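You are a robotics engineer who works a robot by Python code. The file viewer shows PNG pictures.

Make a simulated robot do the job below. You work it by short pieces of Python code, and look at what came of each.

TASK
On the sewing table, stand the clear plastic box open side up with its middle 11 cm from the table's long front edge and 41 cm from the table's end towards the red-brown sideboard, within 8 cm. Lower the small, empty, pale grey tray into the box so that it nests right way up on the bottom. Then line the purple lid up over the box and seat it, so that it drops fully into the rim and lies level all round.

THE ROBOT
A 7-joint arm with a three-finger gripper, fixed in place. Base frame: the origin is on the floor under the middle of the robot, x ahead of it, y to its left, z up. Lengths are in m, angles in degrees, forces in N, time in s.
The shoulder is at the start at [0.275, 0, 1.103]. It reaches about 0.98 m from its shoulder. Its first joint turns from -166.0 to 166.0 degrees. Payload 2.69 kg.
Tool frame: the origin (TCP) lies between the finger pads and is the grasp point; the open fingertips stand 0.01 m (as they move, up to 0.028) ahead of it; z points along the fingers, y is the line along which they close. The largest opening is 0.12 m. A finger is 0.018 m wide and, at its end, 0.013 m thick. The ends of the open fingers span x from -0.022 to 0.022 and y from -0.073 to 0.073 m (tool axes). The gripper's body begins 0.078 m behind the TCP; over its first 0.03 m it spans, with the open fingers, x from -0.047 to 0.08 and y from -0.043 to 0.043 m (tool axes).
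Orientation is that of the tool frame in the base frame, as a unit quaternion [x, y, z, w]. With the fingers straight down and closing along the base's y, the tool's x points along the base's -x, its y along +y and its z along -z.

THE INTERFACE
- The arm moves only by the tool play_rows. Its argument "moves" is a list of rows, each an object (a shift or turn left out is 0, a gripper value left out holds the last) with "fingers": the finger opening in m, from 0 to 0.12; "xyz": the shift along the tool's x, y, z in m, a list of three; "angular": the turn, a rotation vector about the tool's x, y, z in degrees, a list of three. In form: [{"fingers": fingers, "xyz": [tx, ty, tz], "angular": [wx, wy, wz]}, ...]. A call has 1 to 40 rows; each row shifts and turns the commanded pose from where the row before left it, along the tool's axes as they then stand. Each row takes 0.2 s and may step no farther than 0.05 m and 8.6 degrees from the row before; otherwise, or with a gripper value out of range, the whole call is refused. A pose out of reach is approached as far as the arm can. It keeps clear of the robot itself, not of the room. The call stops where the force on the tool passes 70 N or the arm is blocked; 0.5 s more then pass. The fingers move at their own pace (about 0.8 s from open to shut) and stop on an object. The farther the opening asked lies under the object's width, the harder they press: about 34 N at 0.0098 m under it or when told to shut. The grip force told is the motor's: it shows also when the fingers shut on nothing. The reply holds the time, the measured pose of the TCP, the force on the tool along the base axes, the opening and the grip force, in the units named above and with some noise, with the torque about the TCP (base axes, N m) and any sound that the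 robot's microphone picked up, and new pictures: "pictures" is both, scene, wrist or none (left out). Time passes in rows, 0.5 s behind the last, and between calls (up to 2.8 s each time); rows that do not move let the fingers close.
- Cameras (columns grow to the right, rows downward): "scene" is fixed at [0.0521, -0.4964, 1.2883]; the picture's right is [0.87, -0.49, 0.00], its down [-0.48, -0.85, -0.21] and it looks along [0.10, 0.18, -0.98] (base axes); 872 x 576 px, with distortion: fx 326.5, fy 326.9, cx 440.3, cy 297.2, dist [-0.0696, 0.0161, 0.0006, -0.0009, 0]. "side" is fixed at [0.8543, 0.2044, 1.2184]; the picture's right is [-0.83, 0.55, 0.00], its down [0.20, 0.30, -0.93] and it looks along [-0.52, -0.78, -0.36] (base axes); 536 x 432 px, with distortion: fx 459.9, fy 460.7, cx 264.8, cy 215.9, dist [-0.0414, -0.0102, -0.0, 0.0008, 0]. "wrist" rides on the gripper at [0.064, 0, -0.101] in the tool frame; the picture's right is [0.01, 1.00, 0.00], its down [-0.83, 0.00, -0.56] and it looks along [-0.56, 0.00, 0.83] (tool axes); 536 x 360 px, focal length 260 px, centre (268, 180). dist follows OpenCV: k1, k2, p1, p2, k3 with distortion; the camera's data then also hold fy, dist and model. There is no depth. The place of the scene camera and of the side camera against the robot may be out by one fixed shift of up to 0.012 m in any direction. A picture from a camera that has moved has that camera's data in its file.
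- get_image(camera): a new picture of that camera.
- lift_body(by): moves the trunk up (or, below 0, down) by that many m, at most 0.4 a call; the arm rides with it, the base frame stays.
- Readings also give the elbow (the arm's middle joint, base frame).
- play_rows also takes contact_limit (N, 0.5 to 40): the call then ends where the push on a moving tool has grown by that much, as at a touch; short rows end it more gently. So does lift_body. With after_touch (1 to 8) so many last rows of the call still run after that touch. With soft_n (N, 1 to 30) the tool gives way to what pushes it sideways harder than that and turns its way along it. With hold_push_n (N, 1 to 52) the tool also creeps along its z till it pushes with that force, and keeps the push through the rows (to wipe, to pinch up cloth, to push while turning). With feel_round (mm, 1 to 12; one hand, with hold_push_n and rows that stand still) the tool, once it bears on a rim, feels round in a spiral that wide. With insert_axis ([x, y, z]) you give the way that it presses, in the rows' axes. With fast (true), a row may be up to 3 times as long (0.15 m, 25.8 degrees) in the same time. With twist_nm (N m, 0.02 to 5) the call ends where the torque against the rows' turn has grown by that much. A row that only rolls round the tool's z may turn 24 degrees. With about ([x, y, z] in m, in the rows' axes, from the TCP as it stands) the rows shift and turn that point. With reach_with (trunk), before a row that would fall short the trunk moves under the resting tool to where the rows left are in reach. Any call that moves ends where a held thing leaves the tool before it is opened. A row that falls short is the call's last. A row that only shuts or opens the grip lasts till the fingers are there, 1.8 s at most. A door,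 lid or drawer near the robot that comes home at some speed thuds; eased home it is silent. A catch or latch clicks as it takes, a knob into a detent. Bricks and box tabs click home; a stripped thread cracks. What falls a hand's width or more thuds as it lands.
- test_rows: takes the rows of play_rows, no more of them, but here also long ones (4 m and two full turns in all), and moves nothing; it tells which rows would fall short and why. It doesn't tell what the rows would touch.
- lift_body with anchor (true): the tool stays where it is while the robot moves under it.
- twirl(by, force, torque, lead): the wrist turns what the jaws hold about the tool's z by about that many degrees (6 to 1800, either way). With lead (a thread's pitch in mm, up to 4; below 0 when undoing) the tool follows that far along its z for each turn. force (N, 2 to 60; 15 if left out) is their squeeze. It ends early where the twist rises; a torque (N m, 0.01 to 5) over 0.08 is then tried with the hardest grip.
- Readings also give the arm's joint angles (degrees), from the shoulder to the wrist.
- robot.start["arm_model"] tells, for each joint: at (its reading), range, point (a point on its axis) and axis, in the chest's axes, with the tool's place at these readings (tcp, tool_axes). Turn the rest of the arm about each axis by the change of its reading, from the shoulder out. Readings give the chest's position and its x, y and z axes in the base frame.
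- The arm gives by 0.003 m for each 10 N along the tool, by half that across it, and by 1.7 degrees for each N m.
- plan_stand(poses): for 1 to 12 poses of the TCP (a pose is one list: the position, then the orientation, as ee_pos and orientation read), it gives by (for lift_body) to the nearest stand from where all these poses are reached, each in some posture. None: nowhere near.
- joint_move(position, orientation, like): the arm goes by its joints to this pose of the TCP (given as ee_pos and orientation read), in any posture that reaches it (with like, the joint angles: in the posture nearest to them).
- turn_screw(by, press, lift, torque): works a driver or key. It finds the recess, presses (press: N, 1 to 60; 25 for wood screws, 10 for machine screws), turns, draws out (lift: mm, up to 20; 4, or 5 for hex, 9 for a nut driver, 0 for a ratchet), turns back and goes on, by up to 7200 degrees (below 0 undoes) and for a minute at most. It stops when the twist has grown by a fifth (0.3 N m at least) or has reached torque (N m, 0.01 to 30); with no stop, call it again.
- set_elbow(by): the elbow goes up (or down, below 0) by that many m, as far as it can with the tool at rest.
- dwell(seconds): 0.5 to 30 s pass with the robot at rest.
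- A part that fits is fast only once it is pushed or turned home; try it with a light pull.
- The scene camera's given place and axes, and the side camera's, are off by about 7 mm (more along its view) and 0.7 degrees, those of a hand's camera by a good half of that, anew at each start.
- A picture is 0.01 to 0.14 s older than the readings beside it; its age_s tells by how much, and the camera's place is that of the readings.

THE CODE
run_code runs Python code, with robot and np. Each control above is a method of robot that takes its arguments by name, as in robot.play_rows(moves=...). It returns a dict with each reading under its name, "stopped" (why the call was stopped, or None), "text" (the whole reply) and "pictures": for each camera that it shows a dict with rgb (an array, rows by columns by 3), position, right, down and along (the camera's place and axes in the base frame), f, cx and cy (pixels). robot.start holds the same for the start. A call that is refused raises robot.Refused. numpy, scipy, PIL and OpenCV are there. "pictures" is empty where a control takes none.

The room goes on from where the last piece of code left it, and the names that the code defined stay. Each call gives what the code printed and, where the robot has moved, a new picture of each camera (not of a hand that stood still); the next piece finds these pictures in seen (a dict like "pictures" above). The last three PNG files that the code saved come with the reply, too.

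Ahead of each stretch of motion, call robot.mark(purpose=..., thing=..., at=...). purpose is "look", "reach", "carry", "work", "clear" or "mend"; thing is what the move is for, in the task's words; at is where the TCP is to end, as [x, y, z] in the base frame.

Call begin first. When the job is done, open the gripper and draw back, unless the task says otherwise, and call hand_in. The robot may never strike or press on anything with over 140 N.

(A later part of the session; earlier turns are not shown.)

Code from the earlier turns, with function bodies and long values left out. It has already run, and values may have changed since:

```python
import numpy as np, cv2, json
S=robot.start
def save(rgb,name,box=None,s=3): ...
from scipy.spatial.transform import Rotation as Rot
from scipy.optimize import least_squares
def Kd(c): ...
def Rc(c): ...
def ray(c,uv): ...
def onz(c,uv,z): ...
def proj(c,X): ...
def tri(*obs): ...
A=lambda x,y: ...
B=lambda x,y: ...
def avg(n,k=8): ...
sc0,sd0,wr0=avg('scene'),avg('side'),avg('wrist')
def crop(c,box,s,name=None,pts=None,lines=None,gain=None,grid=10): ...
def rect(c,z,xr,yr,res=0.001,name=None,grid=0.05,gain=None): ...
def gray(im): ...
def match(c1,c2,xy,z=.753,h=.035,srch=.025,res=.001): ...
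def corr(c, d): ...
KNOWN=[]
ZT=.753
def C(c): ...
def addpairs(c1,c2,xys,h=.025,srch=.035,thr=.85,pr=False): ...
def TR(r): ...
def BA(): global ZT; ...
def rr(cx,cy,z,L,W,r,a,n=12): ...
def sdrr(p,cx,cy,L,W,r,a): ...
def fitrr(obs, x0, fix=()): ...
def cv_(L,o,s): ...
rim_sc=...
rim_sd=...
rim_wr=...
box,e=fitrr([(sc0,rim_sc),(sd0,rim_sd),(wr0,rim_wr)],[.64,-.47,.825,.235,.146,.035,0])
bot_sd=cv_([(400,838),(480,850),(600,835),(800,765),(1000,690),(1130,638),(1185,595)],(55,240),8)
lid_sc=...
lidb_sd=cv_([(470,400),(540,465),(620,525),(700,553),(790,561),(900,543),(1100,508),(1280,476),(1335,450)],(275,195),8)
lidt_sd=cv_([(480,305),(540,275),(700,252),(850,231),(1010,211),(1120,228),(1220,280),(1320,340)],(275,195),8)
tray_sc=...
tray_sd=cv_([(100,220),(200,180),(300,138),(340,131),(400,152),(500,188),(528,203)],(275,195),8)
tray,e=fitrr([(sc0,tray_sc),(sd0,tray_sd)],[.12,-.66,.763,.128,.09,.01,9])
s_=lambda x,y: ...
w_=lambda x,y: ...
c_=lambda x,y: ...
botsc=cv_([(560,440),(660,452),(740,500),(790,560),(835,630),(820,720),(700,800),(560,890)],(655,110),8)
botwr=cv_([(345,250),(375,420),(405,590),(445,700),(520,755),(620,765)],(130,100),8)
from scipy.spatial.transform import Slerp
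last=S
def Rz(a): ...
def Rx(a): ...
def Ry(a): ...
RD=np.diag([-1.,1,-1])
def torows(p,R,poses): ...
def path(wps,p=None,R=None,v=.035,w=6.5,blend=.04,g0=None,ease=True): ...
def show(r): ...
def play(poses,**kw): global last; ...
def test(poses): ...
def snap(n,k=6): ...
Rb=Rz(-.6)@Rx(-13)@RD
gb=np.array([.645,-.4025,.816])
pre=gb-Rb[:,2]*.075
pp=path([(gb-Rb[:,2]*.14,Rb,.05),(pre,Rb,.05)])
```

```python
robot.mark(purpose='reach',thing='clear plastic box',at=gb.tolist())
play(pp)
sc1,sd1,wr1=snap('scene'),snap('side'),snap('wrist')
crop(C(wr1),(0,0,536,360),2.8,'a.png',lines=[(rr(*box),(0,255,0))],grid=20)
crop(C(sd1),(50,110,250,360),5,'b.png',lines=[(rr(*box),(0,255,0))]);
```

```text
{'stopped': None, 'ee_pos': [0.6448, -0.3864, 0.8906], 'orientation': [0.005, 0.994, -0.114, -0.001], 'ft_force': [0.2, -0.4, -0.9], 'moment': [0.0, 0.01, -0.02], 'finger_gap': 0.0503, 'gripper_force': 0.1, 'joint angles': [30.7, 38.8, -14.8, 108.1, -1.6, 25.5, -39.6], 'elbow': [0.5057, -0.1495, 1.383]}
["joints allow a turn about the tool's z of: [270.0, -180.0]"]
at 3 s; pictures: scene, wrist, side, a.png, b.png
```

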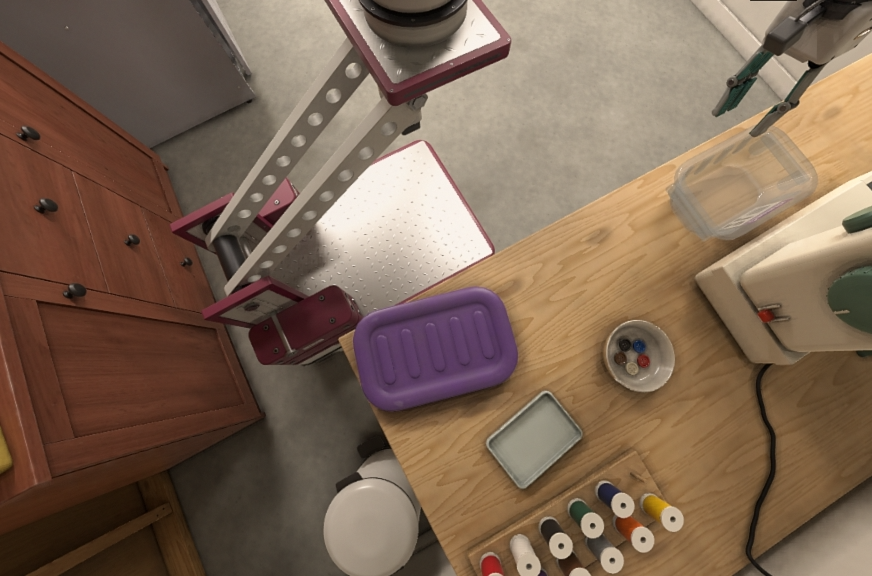

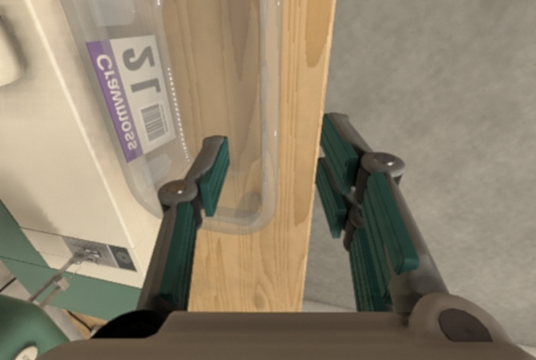

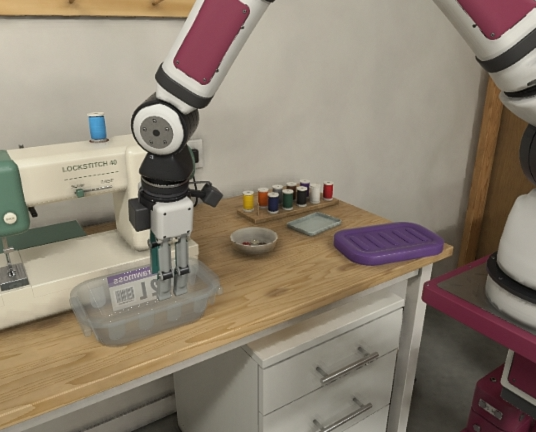

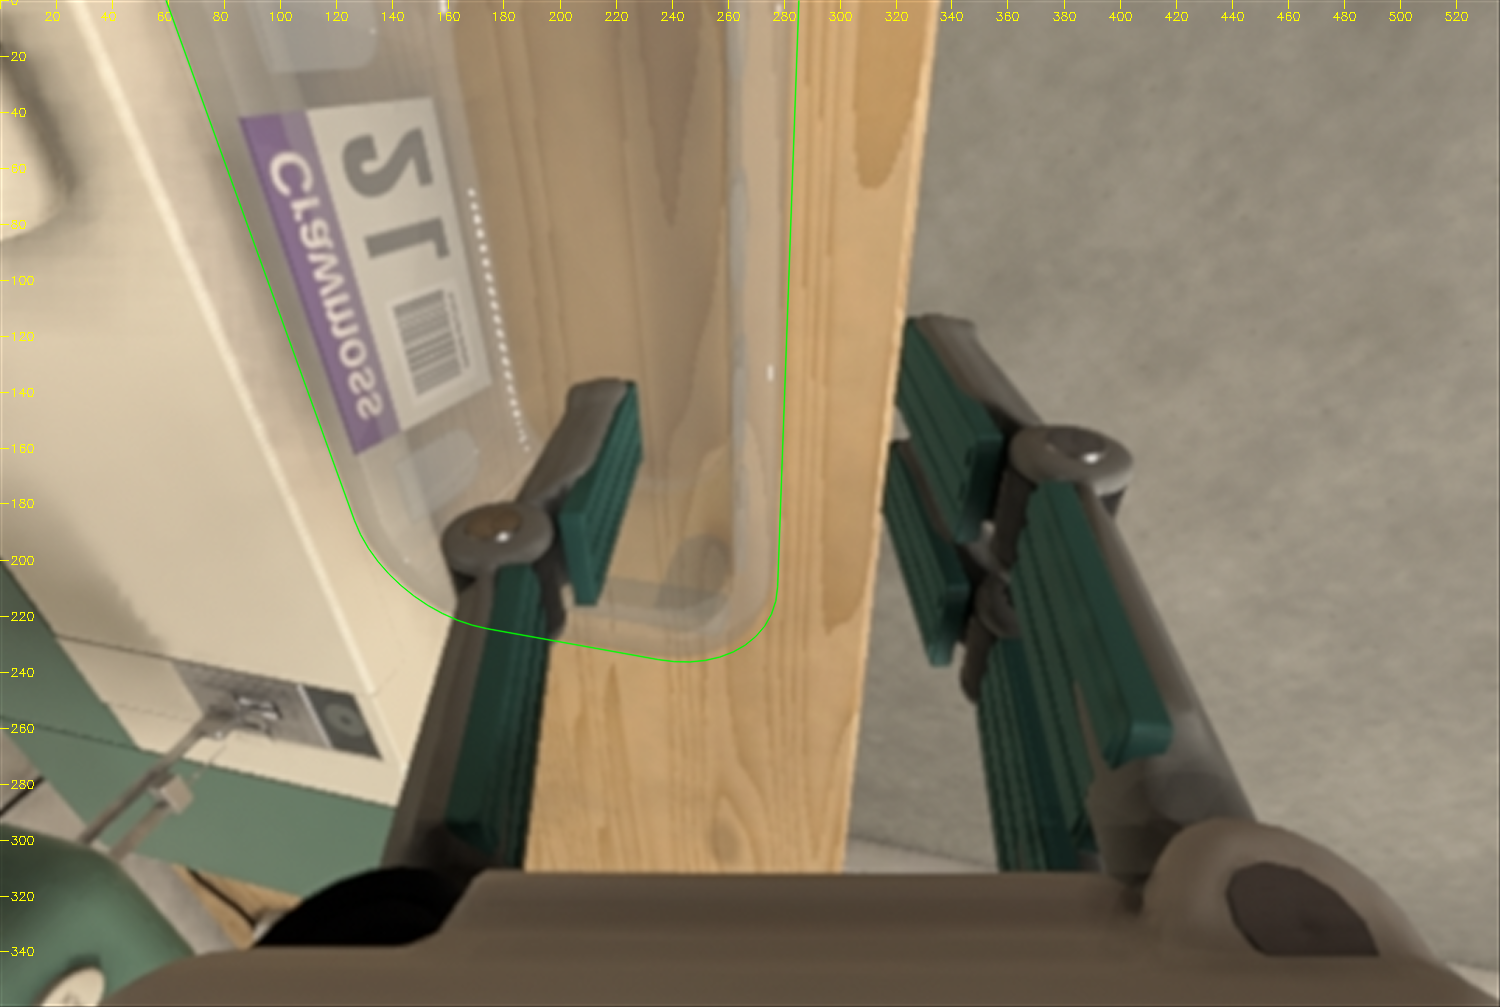

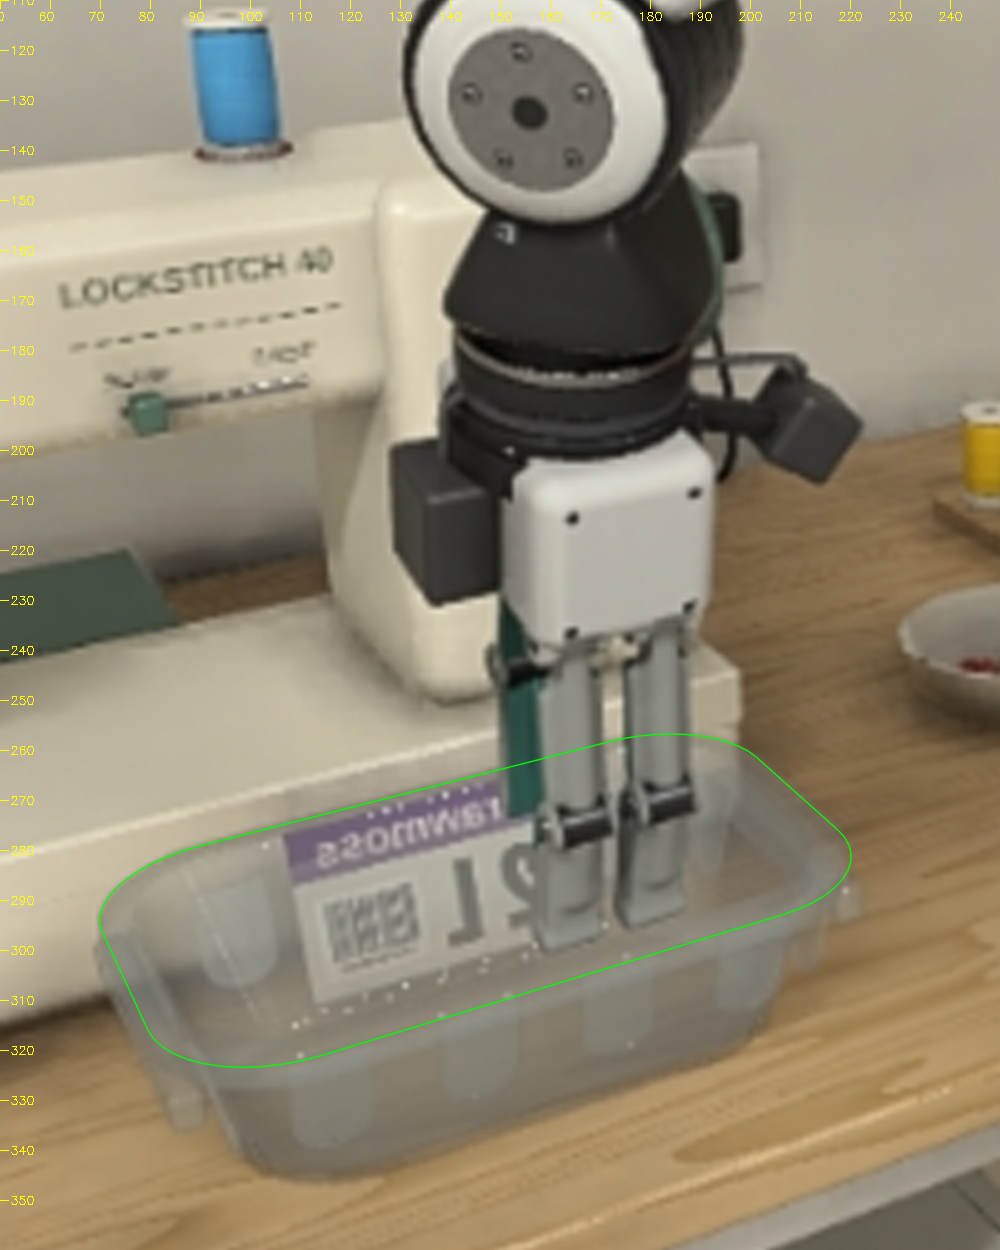

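```python
def tips(c,g,z):
    p,R=c['tcp']
    return np.array([p+R@np.array(t) for t in [(.009,-g/2,z),(-.009,-g/2,z),(.022,g/2,z),(.004,g/2,z),(-.004,g/2,z),(-.022,g/2,z)]])
crop(C(sc1),(700,70,810,150),10,'a.png',pts=tips(sc1,.05,.027),gain=1.3)
crop(C(wr1),(150,90,400,280),5,'b.png',pts=tips(wr1,.05,.027),gain=1.3)
crop(C(sd1),(135,230,205,310),12,'c.png',pts=tips(sd1,.05,.027),gain=1.3)
print(proj(C(wr1),tips(wr1,.05,.027)))
print(addpairs(wr1,wr0,[(.85,-.43),(.9,-.44),(.95,-.43),(.62,-.47),(.68,-.46),(1.0,-.44)],h=.018,srch=.012,pr=True))
```

```text
[[228.2931 138.3533]
 [230.8477 166.6895]
 [322.6977 115.4872]
 [318.8383 146.8212]
 [317.2896 159.3952]
 [314.122  185.1127]]
(0.85, -0.43) [0.9547 0.0016 0.001 ]
(0.9, -0.44) [0.9815 0.0024 0.0009]
(0.95, -0.43) [0.9788 0.0029 0.0011]
(0.62, -0.47) [ 0.9274 -0.0011  0.0007]
(0.68, -0.46) [ 0.4331 -0.0061 -0.0106]
(1.0, -0.44) [0.6868 0.0077 0.0018]
4
at 3 s; pictures: a.png, b.png, c.png
```

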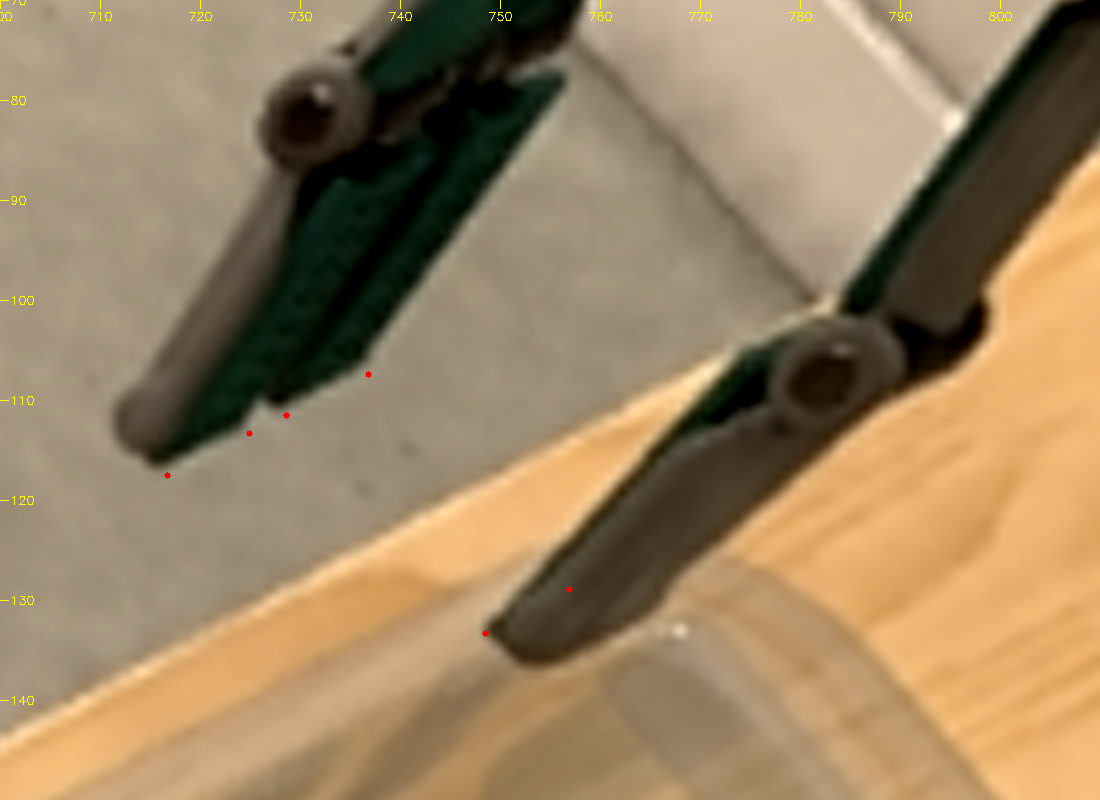

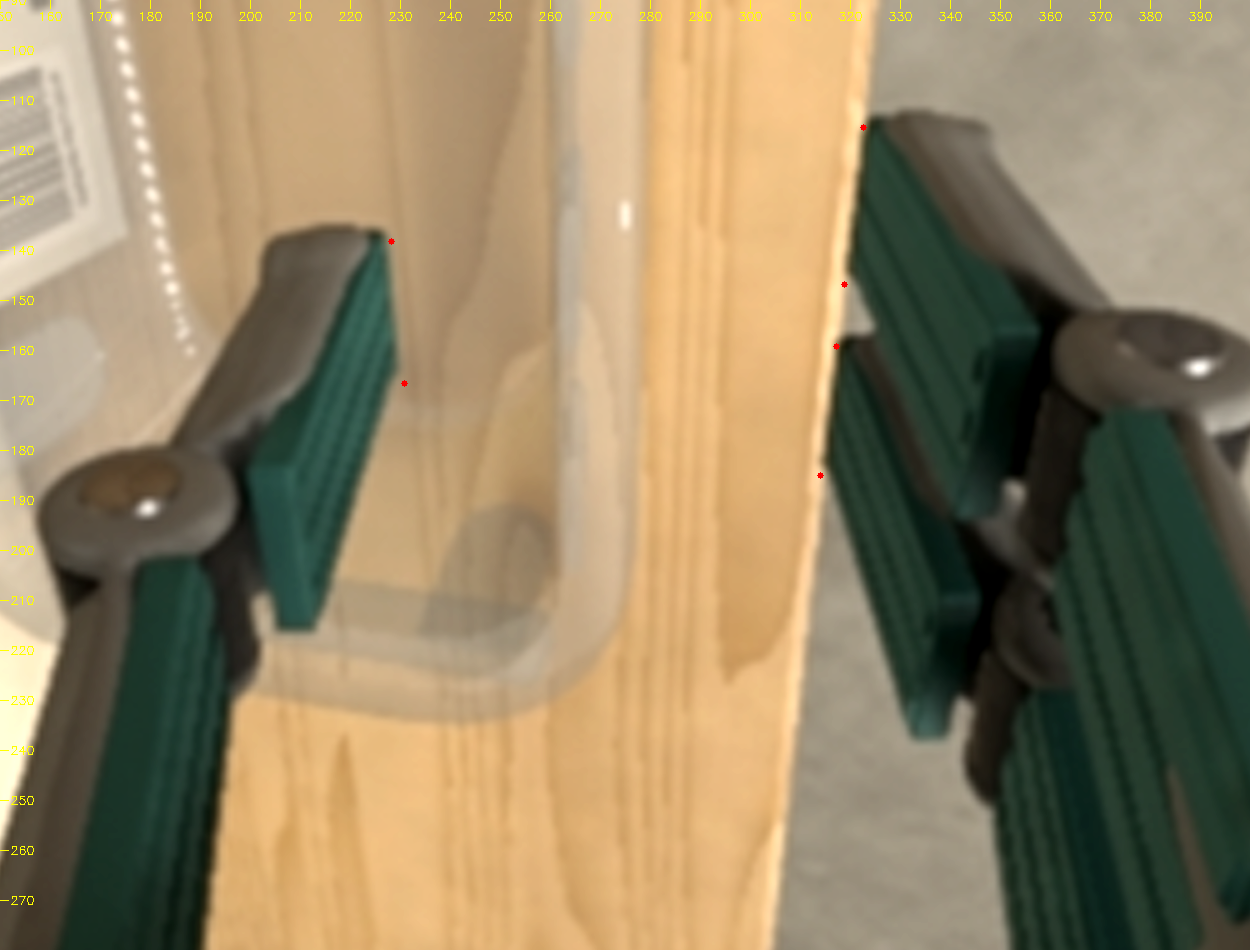

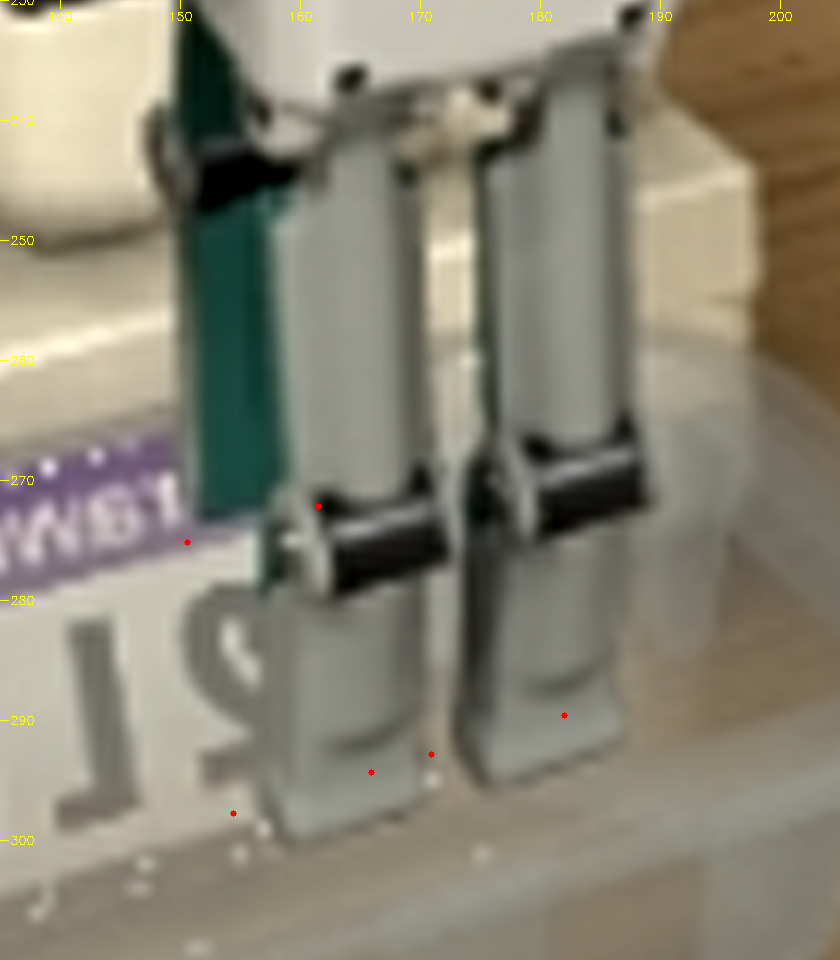

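```python
T1=tips(sc1,.051,.027)
for i,uv in[(0,(748.6,133.0)),(2,(716.3,116.6)),(5,(736.5,106))]: KNOWN.append((sc1,T1[i],np.array(uv),.8))
KNOWN.append((sd1,T1[1],np.array((151.2,273.7)),.8))
BA()
gb=np.array([.645,-.4045,.8165])
play(path([(gb,Rb,.04)],v=.025)+[(gb,Rb,0.0)])
```

```text
scene [-3.4544 -7.2553  5.9658] [-0.5741 -0.4051 -0.3356]
side [-2.5486  3.2608 -8.4893] [-0.1013  0.2289 -0.1601]
wrist [-1.7382 -2.8277 -4.3619] [ 0.0706 -0.3288  0.1887]
ZT 0.7488782586285386 0.0008797046779959505 rms 0.5360050432336788 125
{'stopped': None, 'ee_pos': [0.6453, -0.4023, 0.817], 'orientation': [0.005, 0.993, -0.116, -0.002], 'ft_force': [-0.5, -0.5, 0.7], 'moment': [-0.21, 0.06, -0.02], 'finger_gap': 0.0146, 'gripper_force': 34.2, 'joint angles': [33.3, 48.3, -13.2, 105.2, -1.1, 18.5, -39.8], 'elbow': [0.5379, -0.1839, 1.3375]}
["joints allow a turn about the tool's z of: [270.0, -180.0]"]
at 6 s; pictures: scene, wrist, side
```

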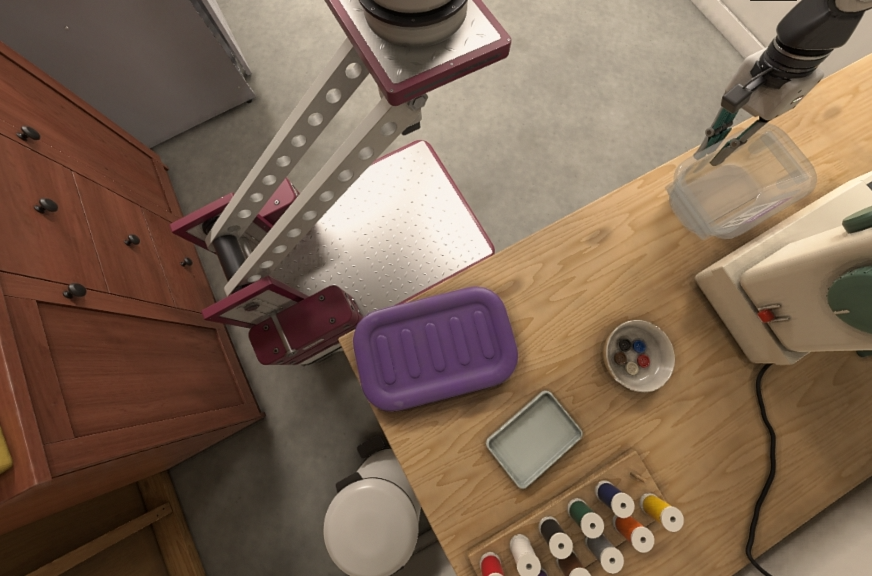

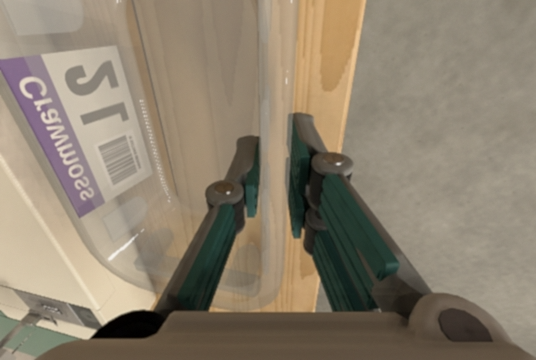

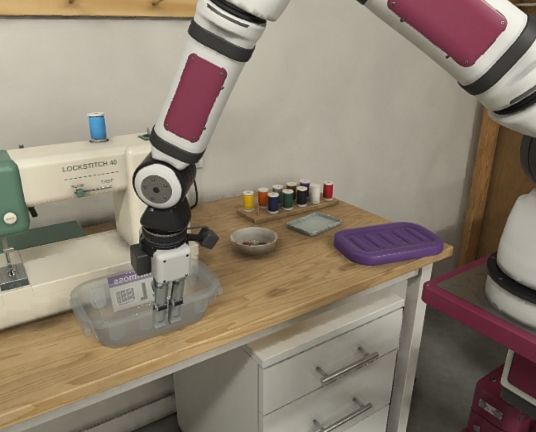

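```python
print('corner',onz(C(sc0),(338,338),ZT),[onz(C(sc0),u,ZT) for u in [(655,168),(417,500)]])
box,e=fitrr([(sc0,rim_sc),(sd0,rim_sd),(wr0,rim_wr)],box);print('box rim',box,e)
pg,Rg=TR(last); offb=box[:2]-pg[:2]; print(offb)
tgt=np.array([.338-offb[0],-.477-offb[1],pg[2]])
Rp=Rz(.6)@Rg
robot.mark(purpose='carry',thing='clear plastic box',at=tgt.tolist())
play(path([(pg+[0,.004,.045],Rg,None),(tgt+[.01,0,.045],Rp,None),(tgt+[0,0,.022],Rp,None)],v=.03,blend=.025))
sc2,sd2,wr2=snap('scene'),snap('side'),snap('wrist')
p,R=TR(last); bx=box.copy(); bx[:3]+=p-pg; bx[6]+=.6
crop(C(sd2),(180,170,380,320),6,'a.png',lines=[(rr(*bx),(0,255,0))]);
crop(C(sc2),(480,180,720,360),5,'b.png',lines=[(rr(*bx),(0,255,0))]);
crop(C(wr2),(0,0,536,360),2.5,'c.png',lines=[(rr(*bx),(0,255,0))],grid=20);
```

```text
corner [-0.077  -0.3691  0.7489] [array([ 0.5794, -0.3707,  0.7489]), array([-0.0799, -0.6485,  0.7489])]
box rim [ 0.6453 -0.474   0.8192  0.2384  0.1514  0.0421 -1.051 ] 0.0018420121644975207
[-0.     -0.0717]
{'stopped': None, 'ee_pos': [0.3372, -0.4084, 0.8368], 'orientation': [0.0, 0.994, -0.11, 0.001], 'ft_force': [-0.3, 0.3, -1.2], 'moment': [0.13, 0.03, -0.03], 'finger_gap': 0.0146, 'gripper_force': 33.3, 'joint angles': [76.0, 35.0, -4.7, 134.1, -15.8, -1.7, -63.7], 'elbow': [0.3364, -0.2501, 1.4012]}
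["joints allow a turn about the tool's z of: [340.0, -180.0]"]
at 9 s; pictures: scene, wrist, side, a.png, b.png, c.png
```

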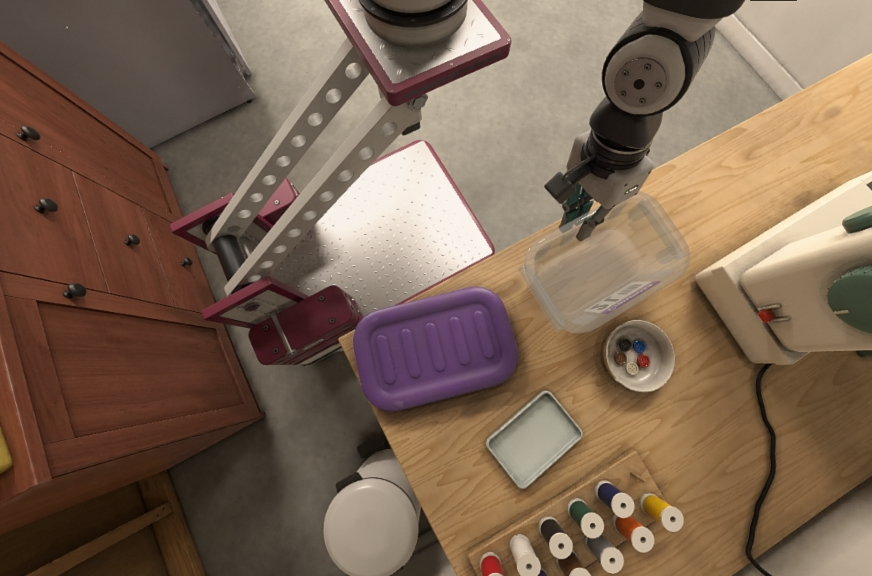

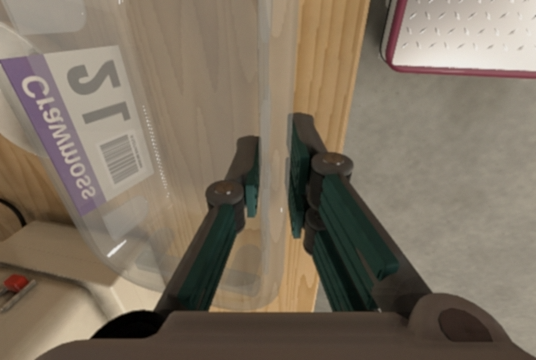

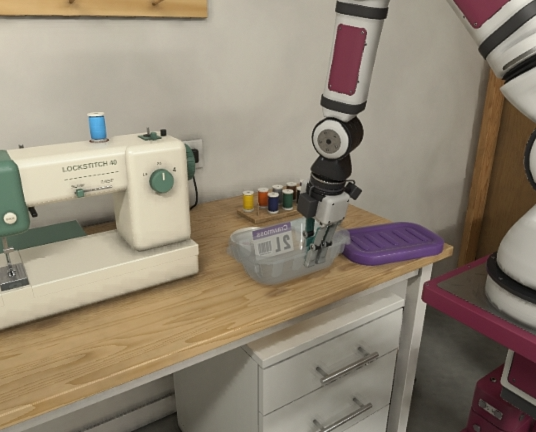

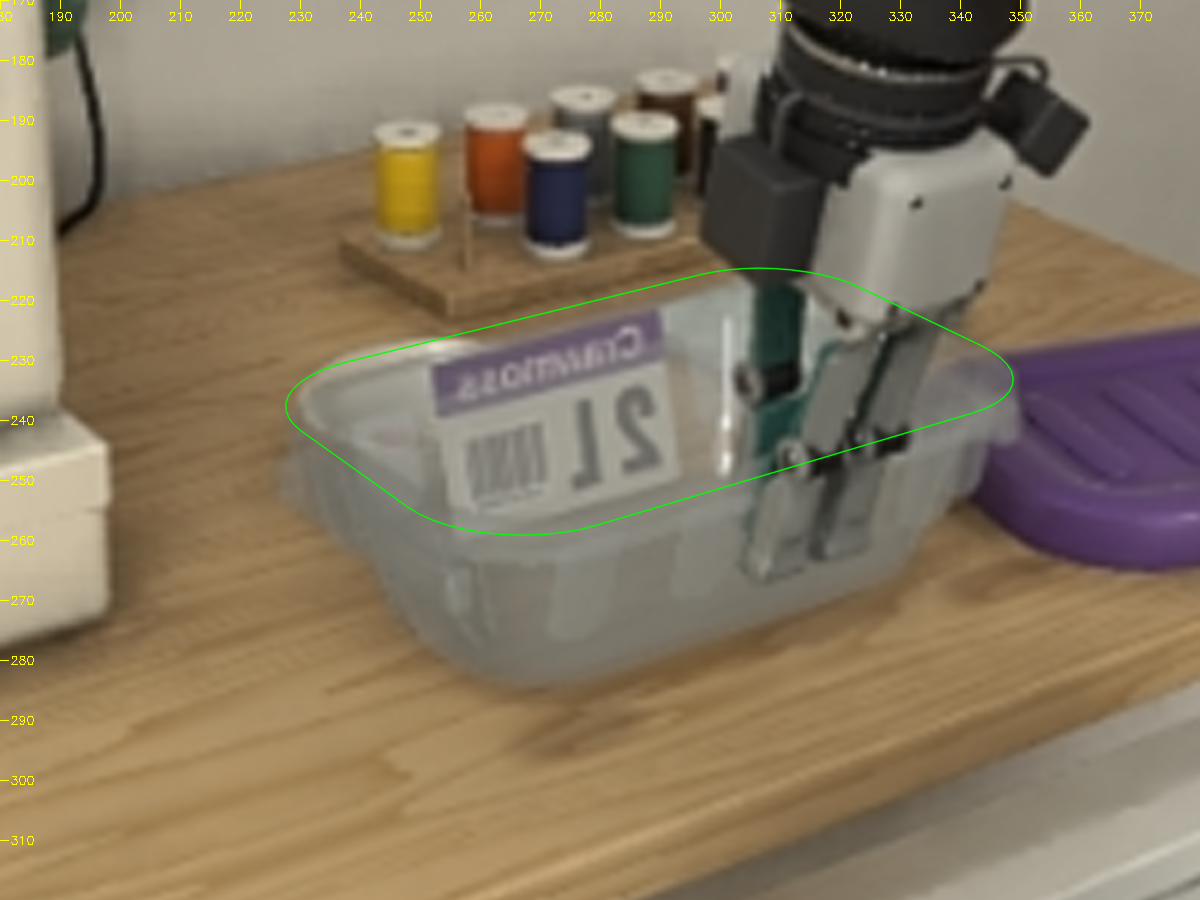

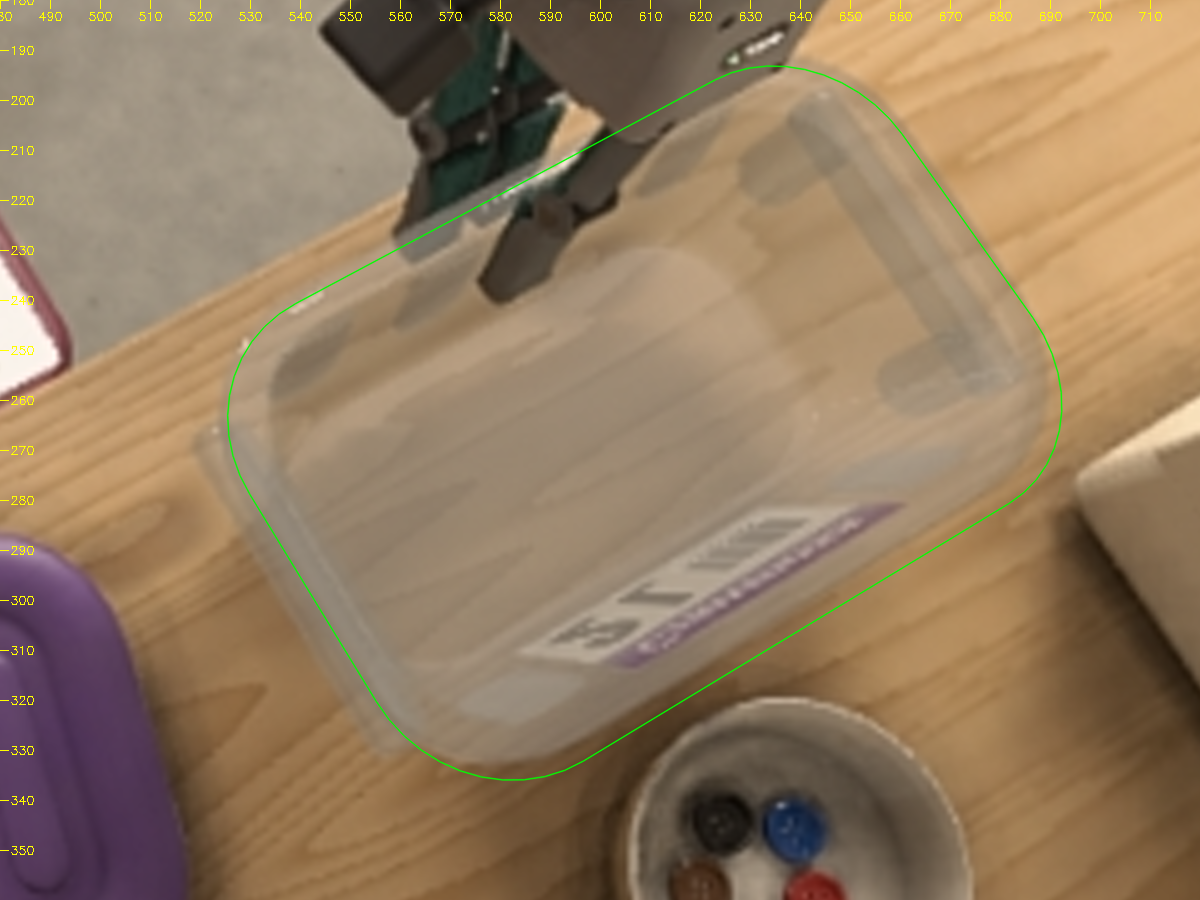

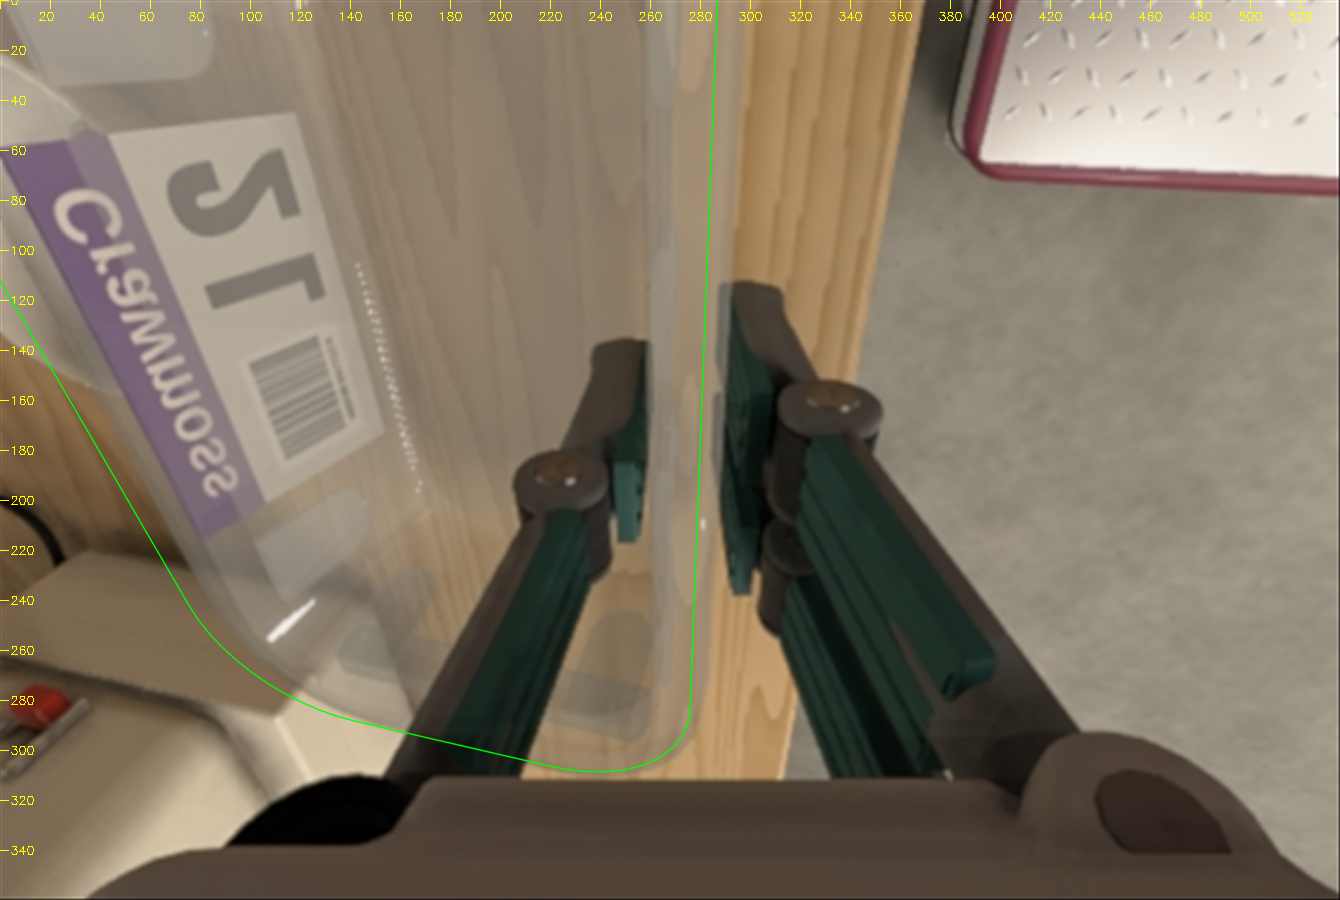

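```python
p,R=TR(last)
play([(np.array([p[0],p[1]+.001,z]),R,None) for z in(p[2]-.008,p[2]-.014,p[2]-.018,p[2]-.021,p[2]-.023)],contact_limit=3)
```

```text
{'stopped': None, 'ee_pos': [0.3371, -0.4055, 0.8149], 'orientation': [0.0, 0.994, -0.111, 0.0], 'ft_force': [-0.6, 0.1, -2.7], 'moment': [0.11, 0.0, 0.0], 'finger_gap': 0.0146, 'gripper_force': 33.9, 'joint angles': [74.8, 38.8, -6.0, 133.8, -15.6, -5.3, -63.4], 'elbow': [0.3449, -0.2686, 1.3839]}
["joints allow a turn about the tool's z of: [340.0, -180.0]"]
at 10 s; pictures: scene, wrist, side
```

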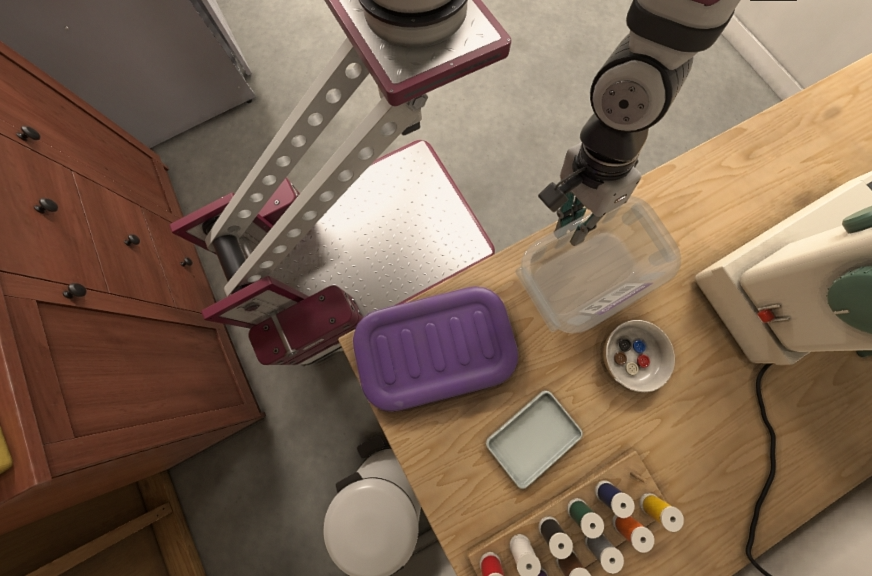

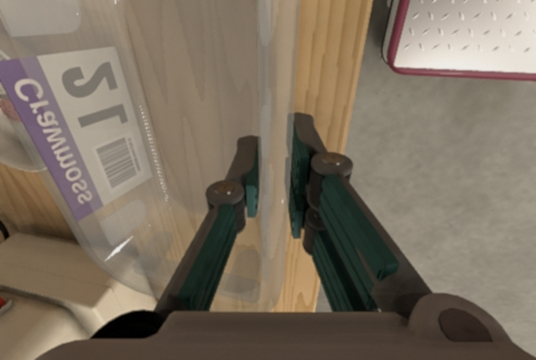

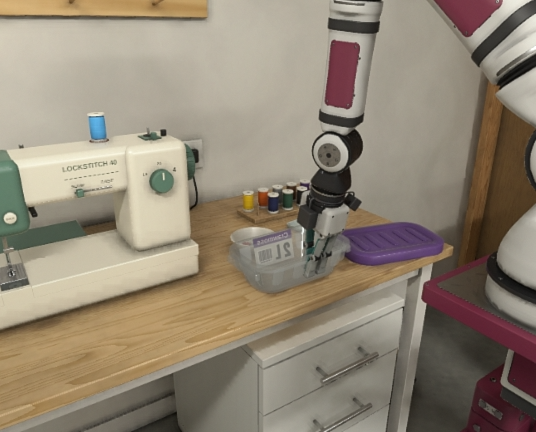

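```python
p,R=TR(last)
play([(p-[0,0,.0015*k],R,None) for k in range(1,6)],contact_limit=2.5)
```

```text
{'stopped': "stopped in row 4: the force on the tool changed by as much as was asked; the commanded pose now lies on the row's line, as far along as the tool got", 'ee_pos': [0.3359, -0.4077, 0.8116], 'orientation': [0.0, 0.994, -0.112, 0.0], 'ft_force': [-1.4, -0.1, -0.9], 'moment': [-0.02, -0.02, -0.01], 'finger_gap': 0.0138, 'gripper_force': 33.5, 'joint angles': [74.6, 39.4, -6.3, 133.7, -15.5, -5.9, -63.4], 'elbow': [0.3419, -0.2696, 1.3792]}
["joints allow a turn about the tool's z of: [340.0, -180.0]", "stopped in row 4: the force on the tool changed by as much as was asked; the commanded pose now lies on the row's line, as far along as the tool got"]
at 12 s; pictures: scene, wrist, side
```

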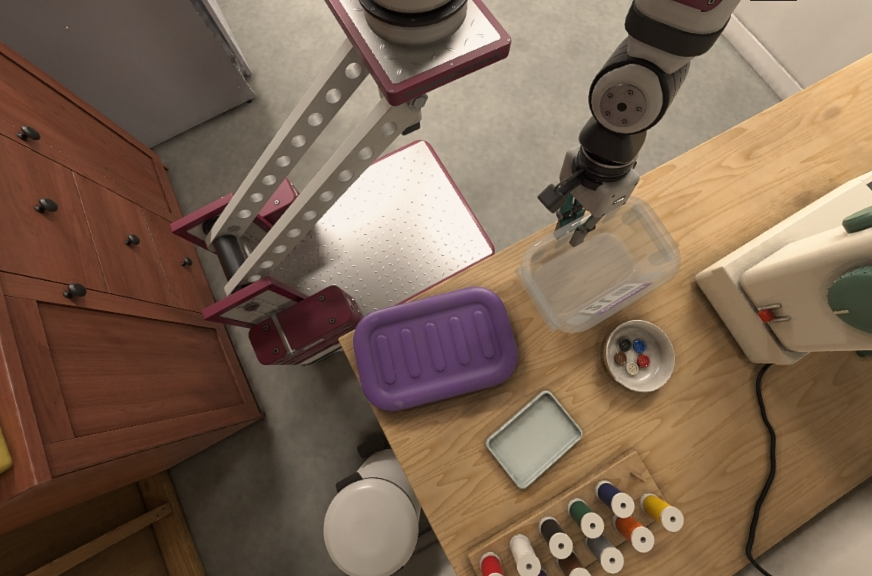

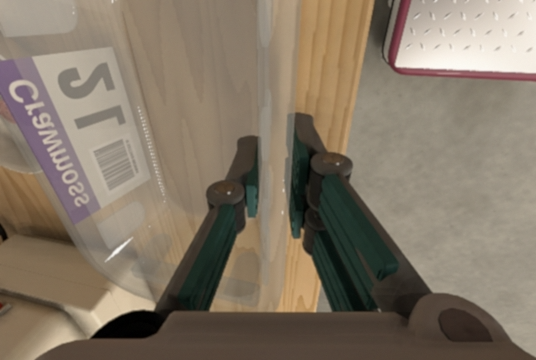

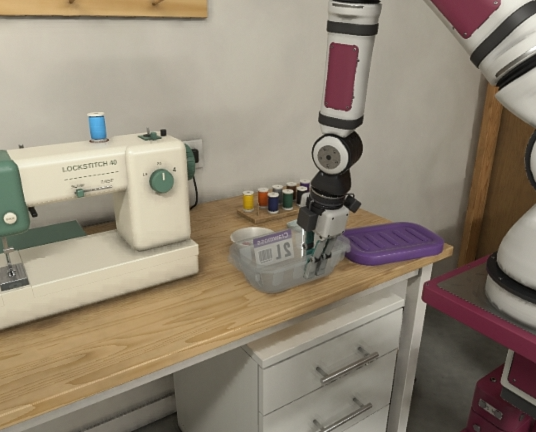

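```python
tray,e=fitrr([(sc0,tray_sc),(sd0,tray_sd)],tray);print('tray',tray,e)
def avg(n,k=8):
    L=[robot.get_image(camera=n)['pictures'][n] for i in range(k)]
    c=dict(L[-1]); c['rgb']=np.mean([l['rgb'].astype(float) for l in L],0).round().astype(np.uint8)
    if n=='wrist':
        c['position']=np.mean([l['position'] for l in L],0); c['sd']=np.std([l['position'] for l in L],0)
        c['right'],c['down'],c['along']=Rot.from_matrix(np.array([Rc(l).T for l in L])).mean().as_matrix().T
    return c
p,R=TR(last)
ut=np.array([np.cos(np.radians(tray[6])),np.sin(np.radians(tray[6])),0])
Rt=Rz(-90+tray[6])@RD
gt=np.array([tray[0],tray[1],0])+ut*(tray[3]/2-.003); gt[2]=ZT+.004+.027
up=p-R[:,2]*.075
robot.mark(purpose='clear',thing='clear plastic box',at=up.tolist())
full=path([(up,R,.04),(np.array([gt[0]+.02,gt[1]+.02,.895]),Rt,.03),(gt+[0,0,.055],Rt,.03)],blend=.03,w=7.5)
n1=3
print(len(full),[np.round(f[0],3) for f in full[:6]])
play([(p,R,.04),(p,R,.04)]+path([(up,R,.04)],v=.03,ease=False))
robot.mark(purpose='reach',thing='small pale grey tray',at=gt.tolist())
play(path([(np.array([gt[0]+.02,gt[1]+.02,.895]),Rt,.03),(gt+[0,0,.055],Rt,.03)],blend=.03,w=7.5))
sc3,sd3,wr3=snap('scene'),snap('side'),snap('wrist')
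print(wr3['sd'])
crop(C(wr3),(0,0,536,360),2.8,'a.png',lines=[(rr(*tray),(0,255,0))],grid=20);
```

```text
tray [ 0.1213 -0.6555  0.7598  0.1303  0.0925  0.0113 10.0732] 0.0010538786016265048
17 [array([ 0.336, -0.405,  0.824]), array([ 0.336, -0.399,  0.85 ]), array([ 0.333, -0.398,  0.876]), array([ 0.325, -0.411,  0.886]), array([ 0.313, -0.432,  0.887]), array([ 0.301, -0.453,  0.887])]
{'stopped': None, 'ee_pos': [0.3374, -0.3891, 0.8835], 'orientation': [0.0, 0.994, -0.112, 0.0], 'ft_force': [-0.7, -0.6, 0.5], 'moment': [0.0, -0.03, -0.02], 'finger_gap': 0.0401, 'gripper_force': 0.1, 'joint angles': [76.9, 26.3, -3.0, 137.5, -16.5, 3.7, -63.0], 'elbow': [0.3214, -0.2052, 1.4359]}
["joints allow a turn about the tool's z of: [330.0, -170.0]"]
{'stopped': None, 'ee_pos': [0.183, -0.6447, 0.8355], 'orientation': [0.642, 0.767, -0.001, 0.0], 'ft_force': [0.7, -0.1, 0.7], 'moment': [0.0, 0.0, -0.02], 'finger_gap': 0.0304, 'gripper_force': 0.0, 'joint angles': [92.5, 60.5, -10.6, 69.8, 11.9, 50.6, -25.4], 'elbow': [0.253, -0.3591, 1.2612]}
["joints allow a turn about the tool's z of: [220.0, -180.0]"]
[0. 0. 0.]
at 17 s; pictures: scene, wrist, side, a.png
```

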